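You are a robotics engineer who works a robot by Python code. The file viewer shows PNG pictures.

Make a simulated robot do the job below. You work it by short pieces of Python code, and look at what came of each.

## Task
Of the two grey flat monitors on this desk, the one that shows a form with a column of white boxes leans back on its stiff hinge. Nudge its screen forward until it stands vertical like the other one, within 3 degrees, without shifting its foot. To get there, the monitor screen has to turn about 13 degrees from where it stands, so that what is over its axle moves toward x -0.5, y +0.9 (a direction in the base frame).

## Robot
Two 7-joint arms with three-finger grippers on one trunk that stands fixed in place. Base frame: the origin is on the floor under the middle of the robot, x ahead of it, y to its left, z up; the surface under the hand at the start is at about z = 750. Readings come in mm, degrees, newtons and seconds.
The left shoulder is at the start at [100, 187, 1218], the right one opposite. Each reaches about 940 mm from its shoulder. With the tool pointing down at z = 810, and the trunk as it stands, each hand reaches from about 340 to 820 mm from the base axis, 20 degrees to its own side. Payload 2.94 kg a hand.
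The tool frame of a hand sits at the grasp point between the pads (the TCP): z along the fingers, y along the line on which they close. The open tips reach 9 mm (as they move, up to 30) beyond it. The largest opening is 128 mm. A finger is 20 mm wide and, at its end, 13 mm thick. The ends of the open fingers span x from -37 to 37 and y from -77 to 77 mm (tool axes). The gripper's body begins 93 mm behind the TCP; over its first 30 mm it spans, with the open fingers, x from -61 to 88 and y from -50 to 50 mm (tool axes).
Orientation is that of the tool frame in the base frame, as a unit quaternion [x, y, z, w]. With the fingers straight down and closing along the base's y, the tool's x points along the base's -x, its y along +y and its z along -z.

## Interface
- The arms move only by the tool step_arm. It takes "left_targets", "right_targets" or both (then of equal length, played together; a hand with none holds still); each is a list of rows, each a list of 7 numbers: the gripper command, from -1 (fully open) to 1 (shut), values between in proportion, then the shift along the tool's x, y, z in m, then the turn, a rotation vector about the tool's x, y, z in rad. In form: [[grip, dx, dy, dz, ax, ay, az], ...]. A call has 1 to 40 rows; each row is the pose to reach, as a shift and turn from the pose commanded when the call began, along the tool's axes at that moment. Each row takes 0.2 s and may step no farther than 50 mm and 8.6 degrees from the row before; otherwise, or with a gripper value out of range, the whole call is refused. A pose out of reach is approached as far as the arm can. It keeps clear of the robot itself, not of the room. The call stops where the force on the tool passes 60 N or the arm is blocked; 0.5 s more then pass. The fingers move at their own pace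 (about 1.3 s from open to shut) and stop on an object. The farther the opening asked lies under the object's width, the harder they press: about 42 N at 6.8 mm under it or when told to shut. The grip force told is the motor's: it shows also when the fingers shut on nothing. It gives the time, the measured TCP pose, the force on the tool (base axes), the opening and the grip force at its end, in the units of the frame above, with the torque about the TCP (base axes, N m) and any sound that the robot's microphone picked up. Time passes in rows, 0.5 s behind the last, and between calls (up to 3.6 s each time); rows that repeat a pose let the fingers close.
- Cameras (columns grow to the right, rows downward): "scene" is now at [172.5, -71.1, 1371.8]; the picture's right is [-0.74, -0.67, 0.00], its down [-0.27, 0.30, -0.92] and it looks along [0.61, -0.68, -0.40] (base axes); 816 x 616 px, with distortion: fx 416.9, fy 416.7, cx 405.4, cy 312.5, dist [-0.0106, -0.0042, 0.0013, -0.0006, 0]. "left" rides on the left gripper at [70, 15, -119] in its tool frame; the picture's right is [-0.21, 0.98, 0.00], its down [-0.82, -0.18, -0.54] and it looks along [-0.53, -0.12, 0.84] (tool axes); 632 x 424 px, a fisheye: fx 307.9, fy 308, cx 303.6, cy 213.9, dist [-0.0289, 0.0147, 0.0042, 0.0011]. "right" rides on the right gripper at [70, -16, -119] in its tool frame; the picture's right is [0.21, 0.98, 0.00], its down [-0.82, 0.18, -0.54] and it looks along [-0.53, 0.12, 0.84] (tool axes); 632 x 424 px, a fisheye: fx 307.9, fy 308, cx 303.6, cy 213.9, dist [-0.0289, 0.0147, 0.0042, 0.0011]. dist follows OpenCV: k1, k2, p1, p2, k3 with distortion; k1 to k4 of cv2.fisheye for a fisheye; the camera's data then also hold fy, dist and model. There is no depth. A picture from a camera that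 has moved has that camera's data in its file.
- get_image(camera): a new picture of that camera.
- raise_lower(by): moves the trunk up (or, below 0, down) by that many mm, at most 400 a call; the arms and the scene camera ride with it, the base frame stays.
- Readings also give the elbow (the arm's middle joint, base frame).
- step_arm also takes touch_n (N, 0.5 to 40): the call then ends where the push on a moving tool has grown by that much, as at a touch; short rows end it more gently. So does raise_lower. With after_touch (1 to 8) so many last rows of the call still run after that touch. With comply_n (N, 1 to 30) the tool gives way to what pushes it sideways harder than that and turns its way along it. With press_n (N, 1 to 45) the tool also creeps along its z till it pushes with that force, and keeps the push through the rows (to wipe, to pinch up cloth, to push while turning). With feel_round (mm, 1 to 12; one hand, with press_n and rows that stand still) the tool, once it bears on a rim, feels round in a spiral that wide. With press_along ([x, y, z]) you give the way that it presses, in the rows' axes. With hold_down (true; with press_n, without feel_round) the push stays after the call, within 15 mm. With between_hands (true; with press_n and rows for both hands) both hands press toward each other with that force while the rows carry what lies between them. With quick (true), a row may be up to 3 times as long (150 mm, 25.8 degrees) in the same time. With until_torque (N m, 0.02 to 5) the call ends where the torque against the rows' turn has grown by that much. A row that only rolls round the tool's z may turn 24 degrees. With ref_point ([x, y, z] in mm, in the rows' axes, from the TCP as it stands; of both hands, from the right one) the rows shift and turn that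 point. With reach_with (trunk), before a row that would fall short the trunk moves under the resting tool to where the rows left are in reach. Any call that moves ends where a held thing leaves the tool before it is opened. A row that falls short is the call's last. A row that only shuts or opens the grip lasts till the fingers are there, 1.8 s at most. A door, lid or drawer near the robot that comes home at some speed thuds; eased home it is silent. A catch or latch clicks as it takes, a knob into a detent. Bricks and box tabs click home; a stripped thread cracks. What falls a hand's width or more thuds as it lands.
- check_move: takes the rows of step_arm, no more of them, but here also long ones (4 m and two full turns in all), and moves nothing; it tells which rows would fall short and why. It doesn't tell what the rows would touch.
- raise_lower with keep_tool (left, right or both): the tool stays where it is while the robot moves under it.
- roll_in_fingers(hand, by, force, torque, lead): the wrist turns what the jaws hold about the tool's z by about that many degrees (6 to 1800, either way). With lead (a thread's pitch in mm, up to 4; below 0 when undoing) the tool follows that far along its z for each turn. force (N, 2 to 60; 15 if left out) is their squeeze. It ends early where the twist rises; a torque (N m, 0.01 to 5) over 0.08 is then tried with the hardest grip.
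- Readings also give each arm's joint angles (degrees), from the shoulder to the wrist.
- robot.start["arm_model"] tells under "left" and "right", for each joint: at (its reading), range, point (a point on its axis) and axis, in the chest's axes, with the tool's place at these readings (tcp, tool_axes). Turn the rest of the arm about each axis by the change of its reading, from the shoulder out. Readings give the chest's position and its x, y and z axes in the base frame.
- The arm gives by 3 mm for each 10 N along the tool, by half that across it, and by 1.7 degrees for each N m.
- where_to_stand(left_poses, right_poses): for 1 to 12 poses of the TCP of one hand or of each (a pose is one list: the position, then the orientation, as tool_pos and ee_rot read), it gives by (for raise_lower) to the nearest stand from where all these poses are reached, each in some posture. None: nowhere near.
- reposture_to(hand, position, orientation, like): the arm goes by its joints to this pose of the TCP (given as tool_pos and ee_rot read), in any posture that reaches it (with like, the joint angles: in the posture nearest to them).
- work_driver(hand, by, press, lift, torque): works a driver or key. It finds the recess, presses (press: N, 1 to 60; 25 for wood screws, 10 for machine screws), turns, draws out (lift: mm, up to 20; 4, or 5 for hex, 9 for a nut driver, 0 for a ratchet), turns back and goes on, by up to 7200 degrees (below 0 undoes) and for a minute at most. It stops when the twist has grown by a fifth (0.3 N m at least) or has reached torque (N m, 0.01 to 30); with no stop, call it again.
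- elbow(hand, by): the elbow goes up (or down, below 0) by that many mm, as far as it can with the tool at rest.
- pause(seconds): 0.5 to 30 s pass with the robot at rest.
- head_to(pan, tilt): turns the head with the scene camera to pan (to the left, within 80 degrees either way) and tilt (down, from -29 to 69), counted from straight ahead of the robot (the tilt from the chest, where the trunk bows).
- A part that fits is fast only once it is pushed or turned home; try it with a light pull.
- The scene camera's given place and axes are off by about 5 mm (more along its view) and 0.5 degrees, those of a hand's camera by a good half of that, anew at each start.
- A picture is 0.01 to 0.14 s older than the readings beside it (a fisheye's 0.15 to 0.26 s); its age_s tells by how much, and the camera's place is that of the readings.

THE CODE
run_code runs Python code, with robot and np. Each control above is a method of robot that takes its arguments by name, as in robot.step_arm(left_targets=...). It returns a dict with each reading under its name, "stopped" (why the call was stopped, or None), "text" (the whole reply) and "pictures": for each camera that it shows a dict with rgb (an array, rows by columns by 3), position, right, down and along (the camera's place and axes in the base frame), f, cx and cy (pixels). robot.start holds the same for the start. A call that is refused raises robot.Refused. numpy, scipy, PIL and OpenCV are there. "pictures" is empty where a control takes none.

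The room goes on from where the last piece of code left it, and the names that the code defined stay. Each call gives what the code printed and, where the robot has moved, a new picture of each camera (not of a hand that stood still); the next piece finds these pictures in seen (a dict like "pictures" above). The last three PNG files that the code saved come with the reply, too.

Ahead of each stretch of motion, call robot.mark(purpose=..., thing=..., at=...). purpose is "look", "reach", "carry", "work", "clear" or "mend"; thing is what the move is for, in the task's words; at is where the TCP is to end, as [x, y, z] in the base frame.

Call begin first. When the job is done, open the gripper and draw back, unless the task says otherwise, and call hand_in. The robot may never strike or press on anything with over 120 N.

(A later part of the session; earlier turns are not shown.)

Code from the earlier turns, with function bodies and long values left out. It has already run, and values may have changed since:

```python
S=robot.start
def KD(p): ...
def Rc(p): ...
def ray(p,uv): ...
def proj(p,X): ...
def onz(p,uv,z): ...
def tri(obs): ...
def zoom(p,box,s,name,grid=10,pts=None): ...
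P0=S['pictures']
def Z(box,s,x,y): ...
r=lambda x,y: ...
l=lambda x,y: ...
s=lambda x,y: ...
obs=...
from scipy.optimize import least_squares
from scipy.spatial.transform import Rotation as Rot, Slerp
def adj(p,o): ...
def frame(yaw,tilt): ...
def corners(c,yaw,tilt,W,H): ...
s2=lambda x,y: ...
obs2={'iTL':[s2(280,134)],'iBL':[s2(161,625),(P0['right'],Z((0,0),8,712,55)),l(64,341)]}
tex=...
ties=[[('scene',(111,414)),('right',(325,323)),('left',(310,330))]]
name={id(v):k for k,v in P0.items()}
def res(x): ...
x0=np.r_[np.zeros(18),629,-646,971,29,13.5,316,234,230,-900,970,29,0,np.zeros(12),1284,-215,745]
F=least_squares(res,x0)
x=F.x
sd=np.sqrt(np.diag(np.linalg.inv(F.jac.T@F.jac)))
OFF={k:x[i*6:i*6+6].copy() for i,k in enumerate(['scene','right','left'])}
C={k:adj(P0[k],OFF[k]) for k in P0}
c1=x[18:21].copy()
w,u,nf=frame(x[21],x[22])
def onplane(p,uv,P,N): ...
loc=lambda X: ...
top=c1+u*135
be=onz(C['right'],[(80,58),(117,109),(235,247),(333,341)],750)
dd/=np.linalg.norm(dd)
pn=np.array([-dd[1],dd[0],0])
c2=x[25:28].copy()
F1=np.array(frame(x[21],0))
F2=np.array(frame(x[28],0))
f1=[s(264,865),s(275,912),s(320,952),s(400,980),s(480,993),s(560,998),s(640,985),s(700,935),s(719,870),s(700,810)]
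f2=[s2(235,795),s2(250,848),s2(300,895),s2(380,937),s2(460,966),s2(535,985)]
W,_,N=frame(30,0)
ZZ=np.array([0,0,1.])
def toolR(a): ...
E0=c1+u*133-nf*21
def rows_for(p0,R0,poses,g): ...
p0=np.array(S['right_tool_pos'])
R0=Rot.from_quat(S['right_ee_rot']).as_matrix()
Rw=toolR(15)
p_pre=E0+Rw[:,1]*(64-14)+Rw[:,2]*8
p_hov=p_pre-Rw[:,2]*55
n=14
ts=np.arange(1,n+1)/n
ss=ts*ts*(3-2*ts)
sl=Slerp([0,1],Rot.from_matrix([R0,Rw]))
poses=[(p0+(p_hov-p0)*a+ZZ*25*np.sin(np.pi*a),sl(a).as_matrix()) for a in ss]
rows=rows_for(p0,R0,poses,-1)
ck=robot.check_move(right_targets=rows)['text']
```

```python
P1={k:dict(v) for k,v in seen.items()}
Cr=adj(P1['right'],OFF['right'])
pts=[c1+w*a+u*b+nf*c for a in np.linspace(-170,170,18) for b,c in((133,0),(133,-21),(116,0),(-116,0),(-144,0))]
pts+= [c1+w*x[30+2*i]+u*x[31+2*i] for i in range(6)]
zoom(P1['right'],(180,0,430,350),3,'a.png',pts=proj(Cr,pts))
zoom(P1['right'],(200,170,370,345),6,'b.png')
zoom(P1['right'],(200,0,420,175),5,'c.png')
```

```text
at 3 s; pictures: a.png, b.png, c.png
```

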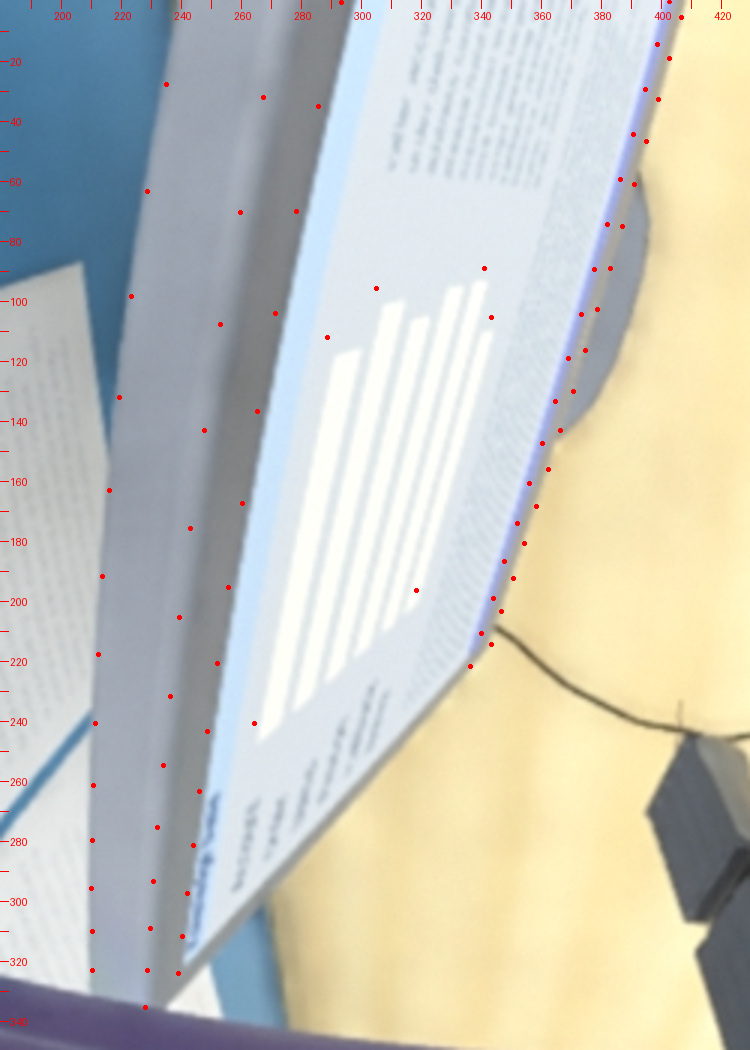

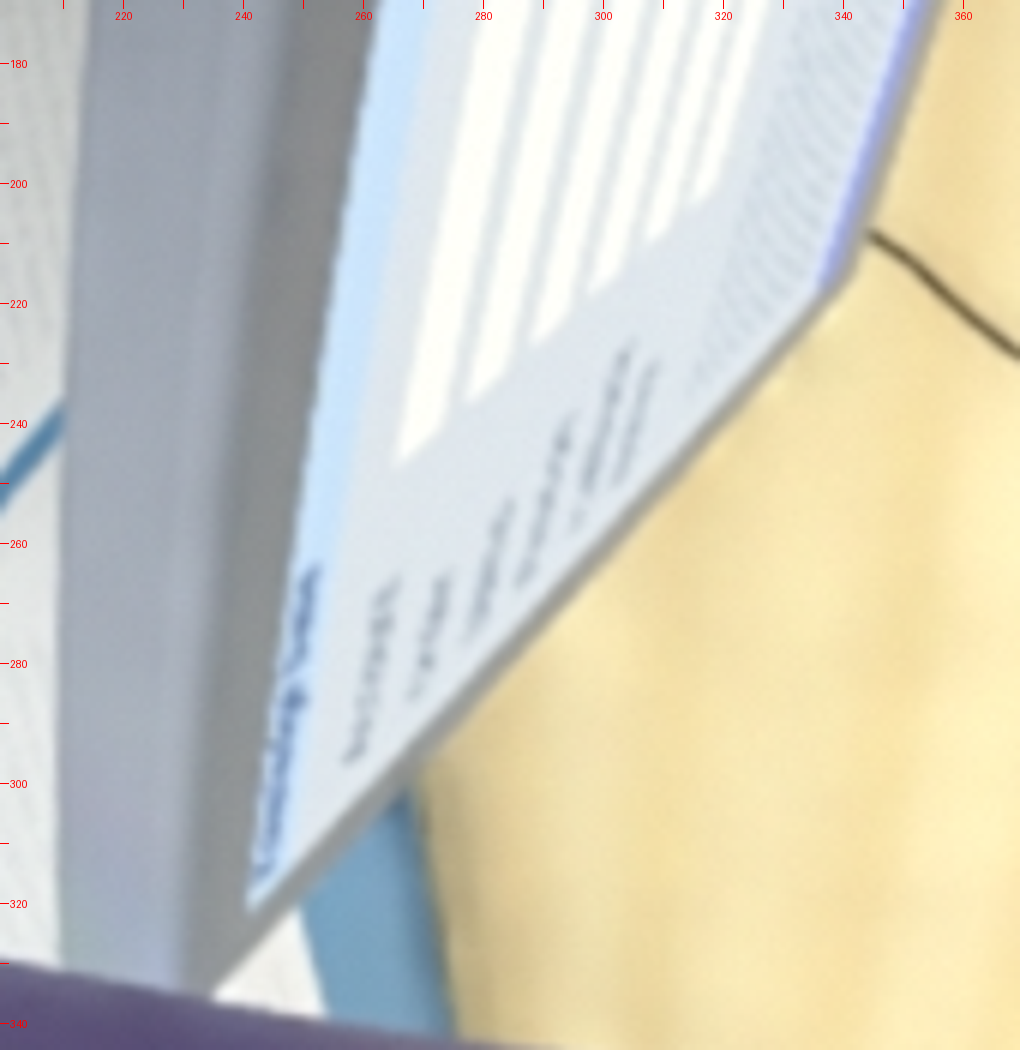

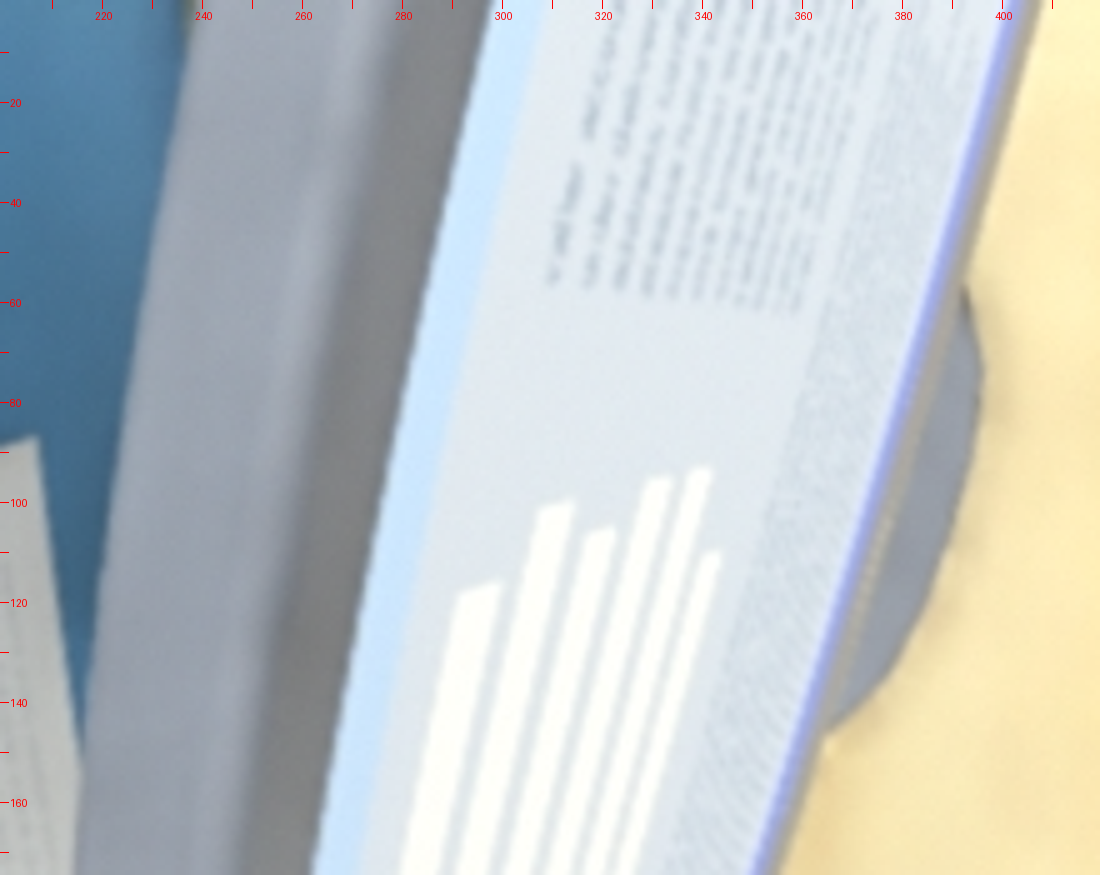

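```python
bb=lambda a,b:Z((200,170),6,a,b);cc_=lambda a,b:Z((200,0),5,a,b)
tex1=[bb(394,471),cc_(461,591),cc_(540,507),cc_(713,466),cc_(723,549),bb(711,192)]
cor1={'iTL':bb(246,914),'iBL':bb(836,280)}
def res2(x):
    out=list(res(x));Cr=adj(P1['right'],x[6:12]);f1=frame(x[21],x[22]);c=corners(x[18:21],*x[21:25])
    for i,uv in enumerate(tex1): out+=list((proj(Cr,x[18:21]+f1[0]*x[30+2*i]+f1[1]*x[31+2*i])[0]-uv)/.5)
    for k,uv in cor1.items(): out+=list((proj(Cr,c[k])[0]-uv)/.5)
    return np.array(out)
F=least_squares(res2,x);x=F.x;sd=np.sqrt(np.diag(np.linalg.inv(F.jac.T@F.jac)))
print(F.cost,x[:18].reshape(3,6),x[18:25],sd[18:25],x[25:30],sd[25:30],x[42:],sep='\n')
OFF={k:x[i*6:i*6+6].copy() for i,k in enumerate(['scene','right','left'])}
C={k:adj(P0[k],OFF[k]) for k in P0};Cr=adj(P1['right'],OFF['right'])
c1=x[18:21].copy();w,u,nf=frame(x[21],x[22])
top=c1+u*133
print(loc(onplane(Cr,[cc_(190,20),cc_(125,400),cc_(82,750),bb(65,400),bb(56,800)],top,u)))
print(loc(onplane(C['right'],[r(170,455)[1],r(300,676)[1],r(400,822)[1]],top,u)))
E1=c1+u*133-nf*21;print(E0,E1,(E1-p_pre)@Rw)
```

```text
14.657699740778892
[[ 0.41  0.03  0.34  2.9  -0.8   0.01]
 [-0.19  0.09 -0.13  3.98  1.29  1.04]
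 [-0.03  0.13 -0.18  0.29  0.59  0.9 ]]
[ 622.4  -638.58  983.04   30.08   13.23  306.79  230.39]
[1.53 1.38 2.69 0.18 0.2  1.06 1.02]
[  172.05 -1023.6    971.8     17.08     0.02]
[2.49 3.76 3.56 0.61 0.71]
[1268.7  -213.03  749.86]
[[-84.35 133.   -22.26]
 [-43.92 133.   -21.88]
 [ -4.05 133.   -21.78]
 [ 57.45 133.   -21.36]
 [127.93 133.   -21.71]]
[[-102.78  133.    -22.6 ]
 [  -2.6   133.    -22.88]
 [  73.77  133.    -21.18]]
[ 650.05 -690.38 1100.61] [ 647.89 -682.6  1107.7 ] [ -2.02 -44.3  -16.87]
at 3 s; pictures: none, as the robot has not moved
```

```python
E1=c1+u*133-nf*22
p_pre=E1+Rw[:,1]*(64-12)+Rw[:,2]*8
n=6;ts=np.arange(1,n+1)/n;ss=ts*ts*(3-2*ts)
robot.mark(purpose='reach',thing='back of the top edge of the leaning monitor screen',at=p_pre.tolist())
R2=robot.step_arm(right_targets=rows_for(p_hov,Rw,[(p_hov+(p_pre-p_hov)*a,Rw) for a in ss],-1))
def brief(R): print(R['stopped'],{k:R[k] for k in R if k.startswith('right') or 'sound' in k})
brief(R2);print(p_pre)
if R2['stopped'] is None and np.linalg.norm(R2['right_ft_force'])<3:
    p_a=p_pre+N*30
    robot.mark(purpose='work',thing='leaning monitor screen',at=p_a.tolist())
    R3=robot.step_arm(right_targets=rows_for(p_pre,Rw,[(p_pre+N*d,Rw) for d in (4,8,12,15,18,21,24,27,30)],-1),touch_n=14)
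    print(R3['text'],p_a)
```

```text
None {'right_tool_pos': [625.5, -640.9, 1086.4], 'right_ee_rot': [-0.255, 0.958, -0.124, 0.035], 'right_ft_force': [-0.6, 0.5, -1.1], 'right_ft_torque': [-0.01, 0.01, 0.03], 'right_grip_width': 127.9, 'right_grasp_force': 0.0, 'right_joint angles': [-33.0, 137.8, 26.2, 45.6, 132.8, -69.7, -49.5], 'right_elbow': [289.5, -449.1, 1342.2], "right joints allow a turn about the tool's z of": [230.0, -120.0]}
[ 624.3  -641.74 1086.29]
time_s: 7.0
left_tool_pos: [336.7, -39.4, 1359.7]
left_ee_rot: [0.0, 1.0, -0.001, 0.0]
left_ft_force: [-0.6, 0.3, -0.3]
left_ft_torque: [0.0, -0.06, 0.01]
left_grip_width: 127.8
left_grasp_force: 0.1
left_joint angles: [149.6, 47.0, -52.2, 99.4, 134.1, -115.1, 104.2]
left_elbow: [384.9, 251.7, 1435.7]
right_tool_pos: [611.1, -618.4, 1086.1]
right_ee_rot: [-0.256, 0.958, -0.124, 0.034]
right_ft_force: [3.4, -2.6, 0.1]
right_ft_torque: [0.08, 0.06, 0.07]
right_grip_width: 127.9
right_grasp_force: 0.2
right_joint angles: [-22.4, 134.2, 22.2, 58.3, 125.7, -68.1, -41.7]
right_elbow: [263.1, -458.0, 1359.0]
right joints allow a turn about the tool's z of: [220.0, -130.0]
trunk travel left (down, up): [-408.0, 139.0]
chest position: [54.9, -0.2, 1199.7]
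chest axes: [[0.8806, 0.0002, -0.4738], [0.0, 1.0, 0.0003], [0.4738, -0.0003, 0.8806]]
head pan, tilt: [-48.0, 23.5] [ 609.3  -615.76 1086.29]
at 7 s; pictures: scene, right
```

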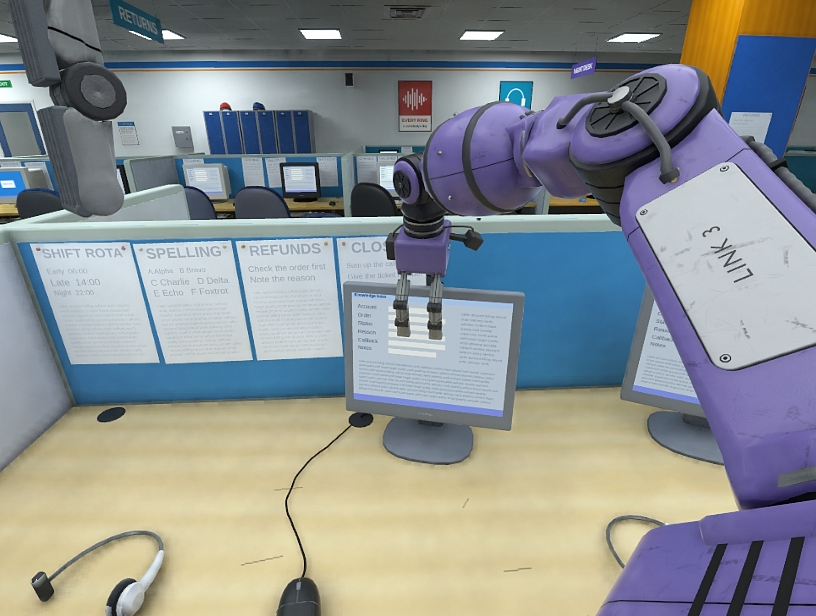

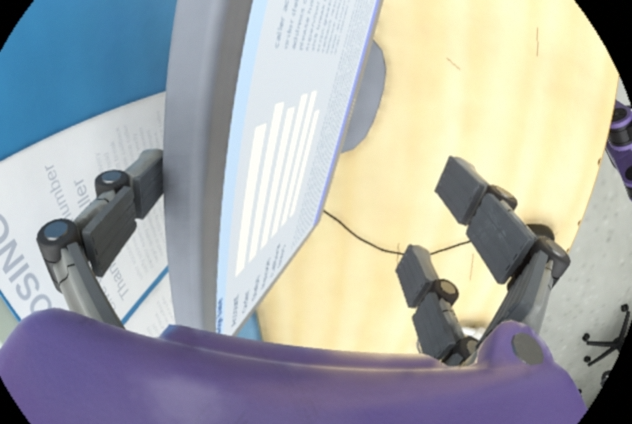

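```python
from scipy.ndimage import map_coordinates,gaussian_filter
P2={k:dict(v) for k,v in seen.items()}
def samp(img,uv): return np.stack([map_coordinates(img[...,c],[uv[:,1],uv[:,0]],order=1,mode='nearest') for c in range(3)],1)
def blur(p,s): return gaussian_filter(p['rgb'].astype(float),(s,s,0))
def mon(q,L):
    ww,uu,nn=frame(x[21]+q[3],q[0]);return c1+N*q[1]+ZZ*q[2]+W*q[4]+L[:,:1]*ww+L[:,1:2]*uu
q0=np.array([x[22],0,0,0,0])
def track_scene(P,q):
    A=np.array([(a,b) for a in np.arange(-165,166,3.) for b in np.arange(-135,126,3.) if not(-25<a<80 and b>-15)])
    ref=C['scene'];cur=adj(P['scene'],OFF['scene'])
    for sg in (2,.8):
        I0=samp(blur(ref,sg),proj(ref,mon(q0,A)));B=blur(cur,sg)
        def f(z):
            I=samp(B,proj(cur,mon(z,A)));return ((I-I.mean(0))/I.std(0)-(I0-I0.mean(0))/I0.std(0)).ravel()
        o=least_squares(lambda z:f(z-100),q+100,diff_step=1e-3,loss='soft_l1',f_scale=.3);q=o.x-100
    return q,np.std(o.fun)
def footshift(P):
    ref=C['scene'];cur=adj(P['scene'],OFF['scene']);out=[]
    for box in ((375,432,480,472),(95,400,135,430),(270,470,320,610)):
        uv=np.array([(a,b) for a in range(box[0],box[2]) for b in range(box[1],box[3])],float);X=onz(ref,uv,752)
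        I0=samp(blur(ref,1),uv);B=blur(cur,1)
        def f(z):
            I=samp(B,proj(cur,X+W*(z[0]-100)+N*(z[1]-100)));return ((I-I.mean(0))/I.std(0)-(I0-I0.mean(0))/I0.std(0)).ravel()
        out.append(least_squares(f,[100,100.],diff_step=1e-3).x-100)
    return out
qs,e=track_scene(P2,np.array([9,3,-3,0,0.]));print('scene',qs,e,'foot, grommet, mouse',footshift(P2))
T=x[30:42].reshape(6,2)
zoom(P2['right'],(150,60,400,350),4,'a.png',pts=proj(adj(P2['right'],OFF['right']),mon(qs,np.r_[T,[[x[23]/2,-x[24]/2]]])))
```

```text
scene [ 6.88  4.64 -5.53 -0.05  0.05] 0.10219496576338234 foot, grommet, mouse [array([0.08, 0.04]), array([ 0.24, -0.29]), array([ 0.05, -0.05])]
at 7 s; pictures: a.png
```

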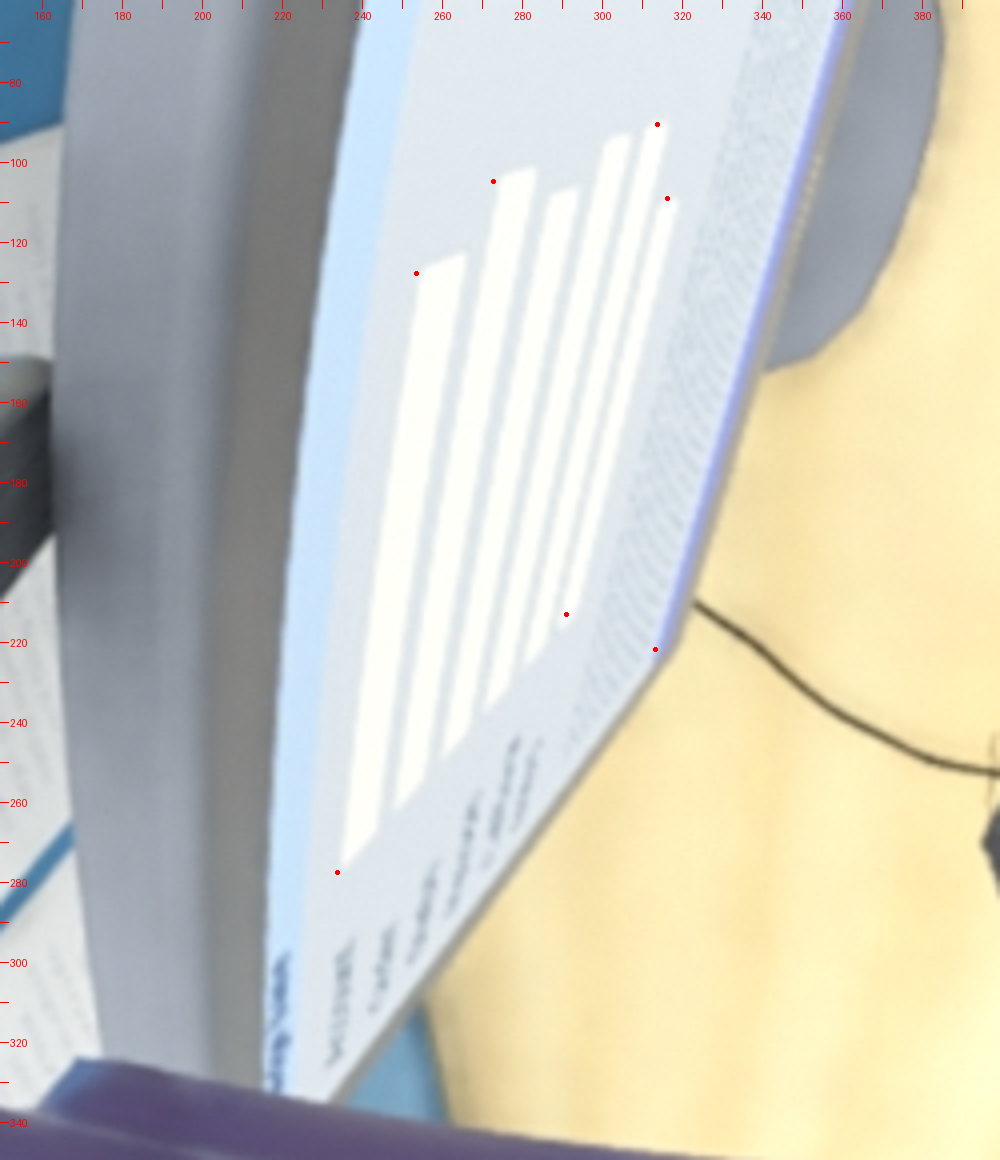

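```python
p_b=p_a+N*19.5-ZZ*1.5
robot.mark(purpose='work',thing='leaning monitor screen',at=p_b.tolist())
R4=robot.step_arm(right_targets=rows_for(p_a,Rw,[(p_a+(p_b-p_a)*a,Rw) for a in (.13,.29,.45,.61,.77,.91,1)],-1),touch_n=12)
brief(R4);print(p_b)
P3=R4['pictures'];print(P3.keys())
if 'scene' in P3:
    qs,e=track_scene(P3,np.array([.5,9,-11,0,0.]));print('scene',qs,e,'foot, grommet, mouse',footshift(P3))
    zoom(P3['right'],(150,60,400,350),4,'a.png',pts=proj(adj(P3['right'],OFF['right']),mon(qs,np.r_[T,[[x[23]/2,-x[24]/2]]])))
```

```text
None {'right_tool_pos': [601.0, -600.5, 1084.5], 'right_ee_rot': [-0.256, 0.958, -0.123, 0.035], 'right_ft_force': [1.6, -4.1, 0.5], 'right_ft_torque': [0.08, 0.03, 0.11], 'right_grip_width': 127.9, 'right_grasp_force': 0.4, 'right_joint angles': [-16.0, 133.0, 18.1, 65.2, 123.3, -67.1, -37.5], 'right_elbow': [248.3, -463.3, 1373.0], "right joints allow a turn about the tool's z of": [220.0, -140.0]}
[ 599.55 -598.87 1084.79]
dict_keys([])
at 9 s; pictures: scene, right
```

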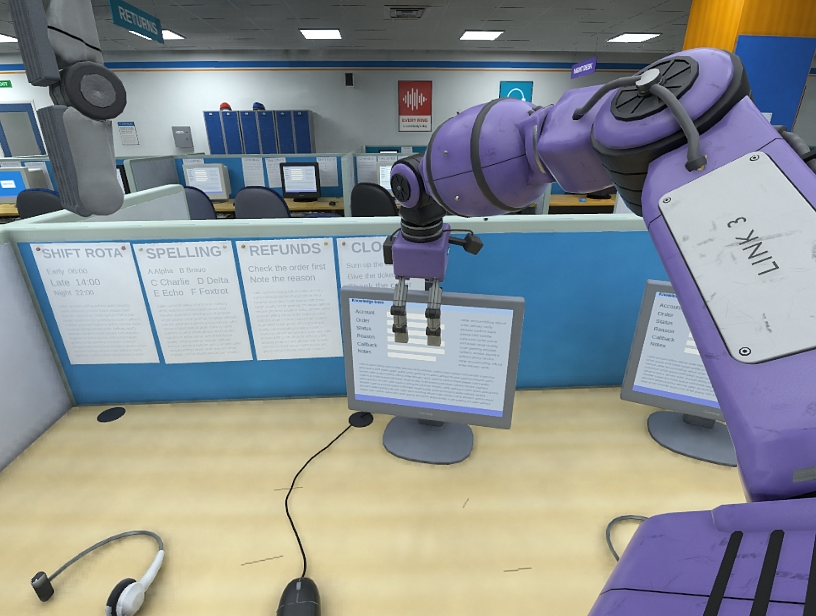

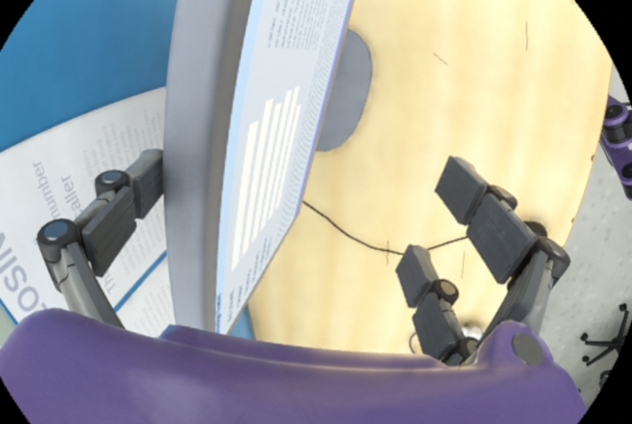

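```python
P3={k:dict(v) for k,v in seen.items()}
qs,e=track_scene(P3,np.array([2,9,-11,0,0.]));print('scene',qs,e,'foot, grommet, mouse',footshift(P3))
zoom(P3['right'],(150,60,400,350),4,'a.png',pts=proj(adj(P3['right'],OFF['right']),mon(qs,np.r_[T,[[a,b*x[24]/2] for a in np.linspace(-1,1,9)*x[23]/2 for b in (-1,1)]])))
```

```text
scene [  0.36   8.5  -11.97  -0.04  -0.1 ] 0.09321650306899826 foot, grommet, mouse [array([-0.24,  0.2 ]), array([-0.01, -0.13]), array([-0.05, -0.09])]
at 9 s; pictures: a.png
```

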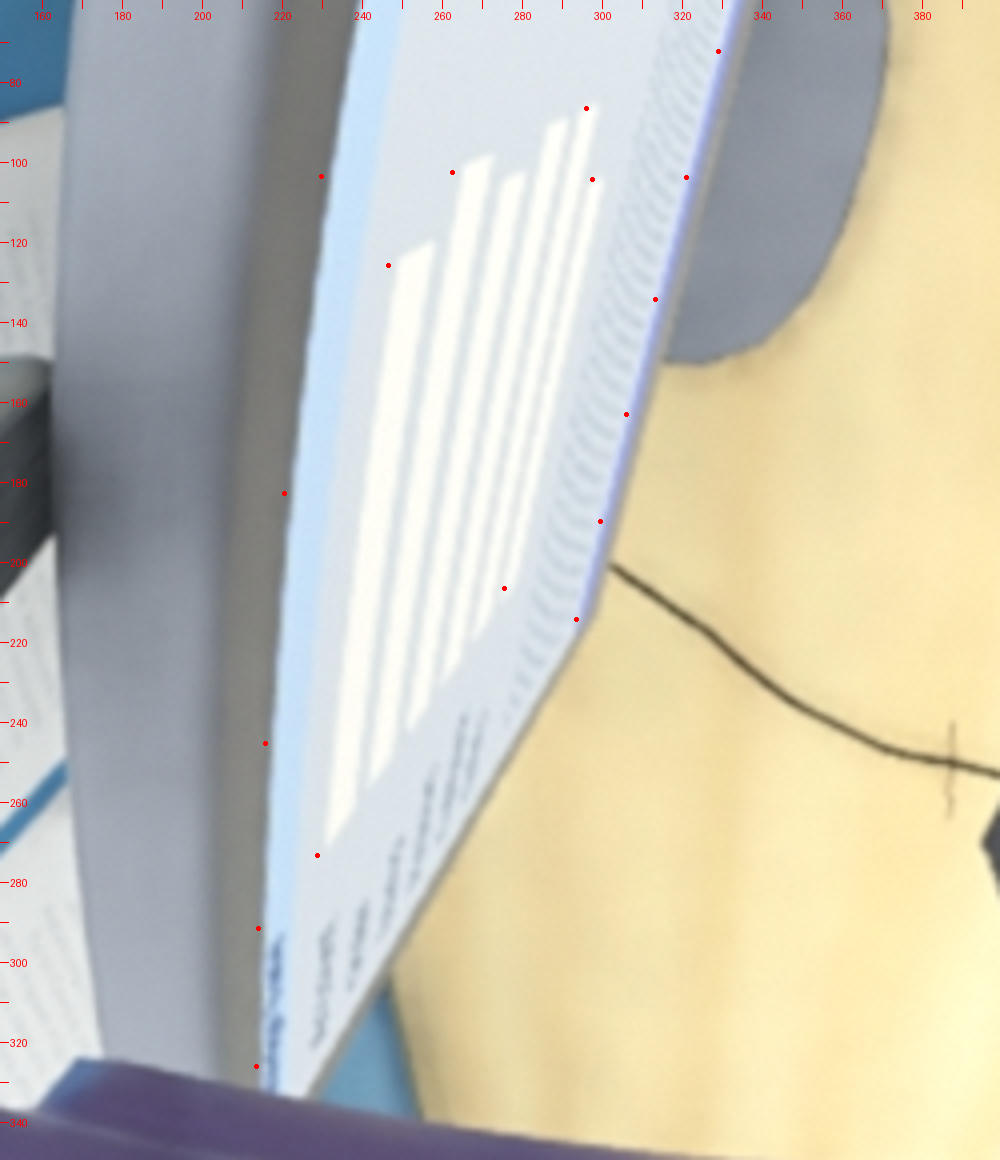

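```python
B=[p_b,p_b-N*25+ZZ*45,p_b-N*5+ZZ*125,p_b+N*90+ZZ*165]
n=11;ts=np.arange(1,n+1)/n;ss=ts*ts*(3-2*ts)
path=[(1-a)**3*B[0]+3*a*(1-a)**2*B[1]+3*a*a*(1-a)*B[2]+a**3*B[3] for a in ss]
print(np.array([[(p-p_b)@N,(p-p_b)[2]] for p in path]))
rows=rows_for(p_b,Rw,[(p,Rw) for p in path],-1)
ck=robot.check_move(right_targets=rows)['text'];print(ck)
if 'every row' in ck:
    robot.mark(purpose='clear',thing='monitor screen',at=B[3].tolist())
    R5=robot.step_arm(right_targets=rows);print(R5['text'])
```

```text
[[ -1.67   3.2 ]
 [ -5.49  12.51]
 [ -9.01  27.69]
 [ -9.53  48.02]
 [ -4.79  71.87]
 [  6.45  96.81]
 [ 23.86 120.13]
 [ 45.28 139.55]
 [ 66.85 153.68]
 [ 83.48 162.14]
 [ 90.   165.  ]]
every row is in reach
time_s: 11.3
left_tool_pos: [335.3, -38.5, 1361.2]
left_ee_rot: [0.0, 1.0, -0.001, 0.0]
left_ft_force: [0.0, -0.3, 0.0]
left_ft_torque: [-0.04, 0.01, -0.01]
left_grip_width: 127.8
left_grasp_force: 0.1
left_joint angles: [149.7, 47.0, -52.2, 99.4, 134.1, -115.2, 104.2]
left_elbow: [384.9, 251.7, 1435.7]
right_tool_pos: [553.2, -523.2, 1249.7]
right_ee_rot: [-0.257, 0.957, -0.127, 0.034]
right_ft_force: [-0.7, -0.8, -0.3]
right_ft_torque: [0.02, 0.0, -0.01]
right_grip_width: 127.9
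right_grasp_force: 0.1
right_joint angles: [13.7, 134.1, 14.3, 73.7, 117.5, -89.0, -29.2]
right_elbow: [190.6, -452.8, 1423.9]
right joints allow a turn about the tool's z of: [210.0, -140.0]
trunk travel left (down, up): [-408.0, 139.0]
chest position: [54.8, -1.2, 1200.9]
chest axes: [[0.8806, 0.0, -0.4738], [0.0, 1.0, 0.0001], [0.4738, -0.0001, 0.8806]]
head pan, tilt: [-48.0, 23.5]
at 11 s; pictures: scene, right
```

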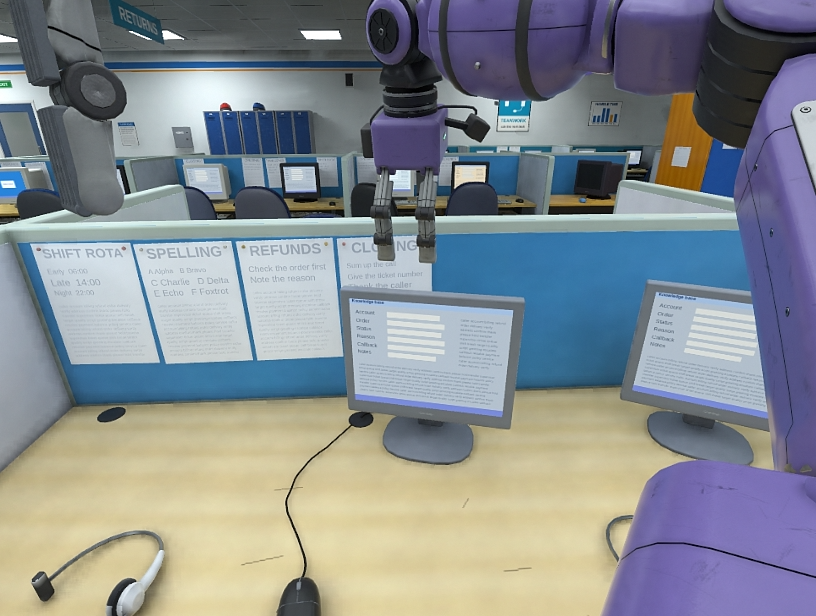

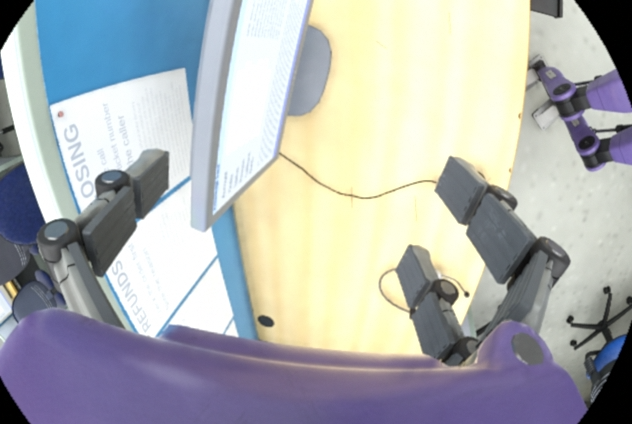

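```python
P4={k:dict(v) for k,v in seen.items()}
qs,e=track_scene(P4,np.array([2,9,-11,0,0.]));print('scene',qs,e,'foot, grommet, mouse',footshift(P4))
zoom(P4['right'],(170,0,350,240),4,'a.png',pts=proj(adj(P4['right'],OFF['right']),mon(qs,np.array([[a,b*x[24]/2] for a in np.linspace(-1,1,9)*x[23]/2 for b in (-1,1)]))))
```

```text
scene [  0.21   8.61 -12.18  -0.04  -0.02] 0.07970531793566948 foot, grommet, mouse [array([0.15, 0.37]), array([-0.29, -0.06]), array([-0.13,  0.01])]
at 11 s; pictures: a.png
```

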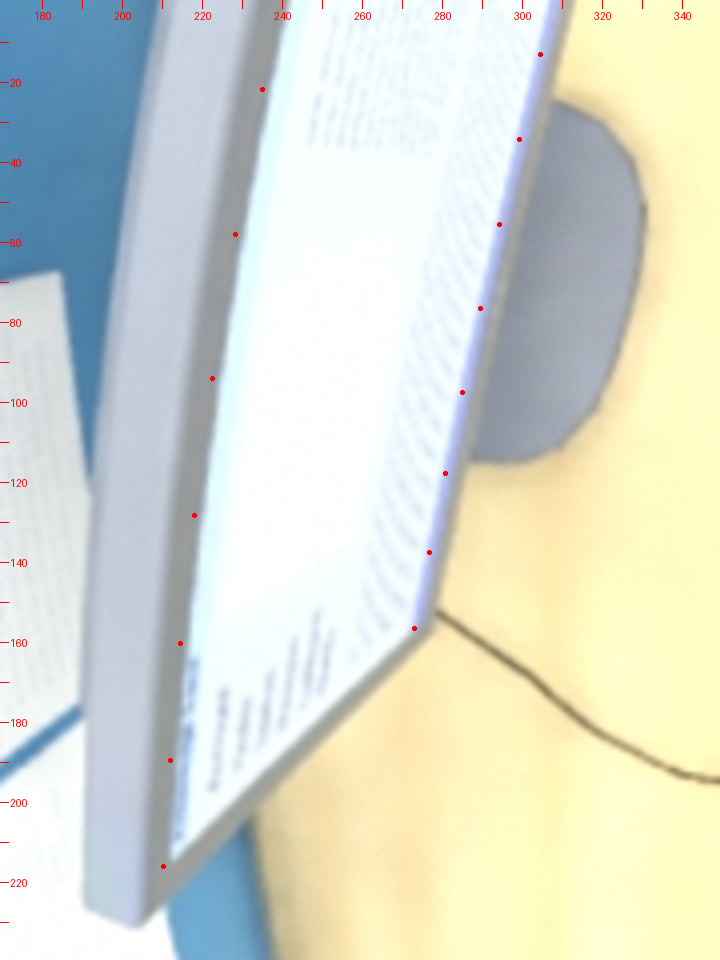

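Request:
hand_in()

```text
Handed in.
```

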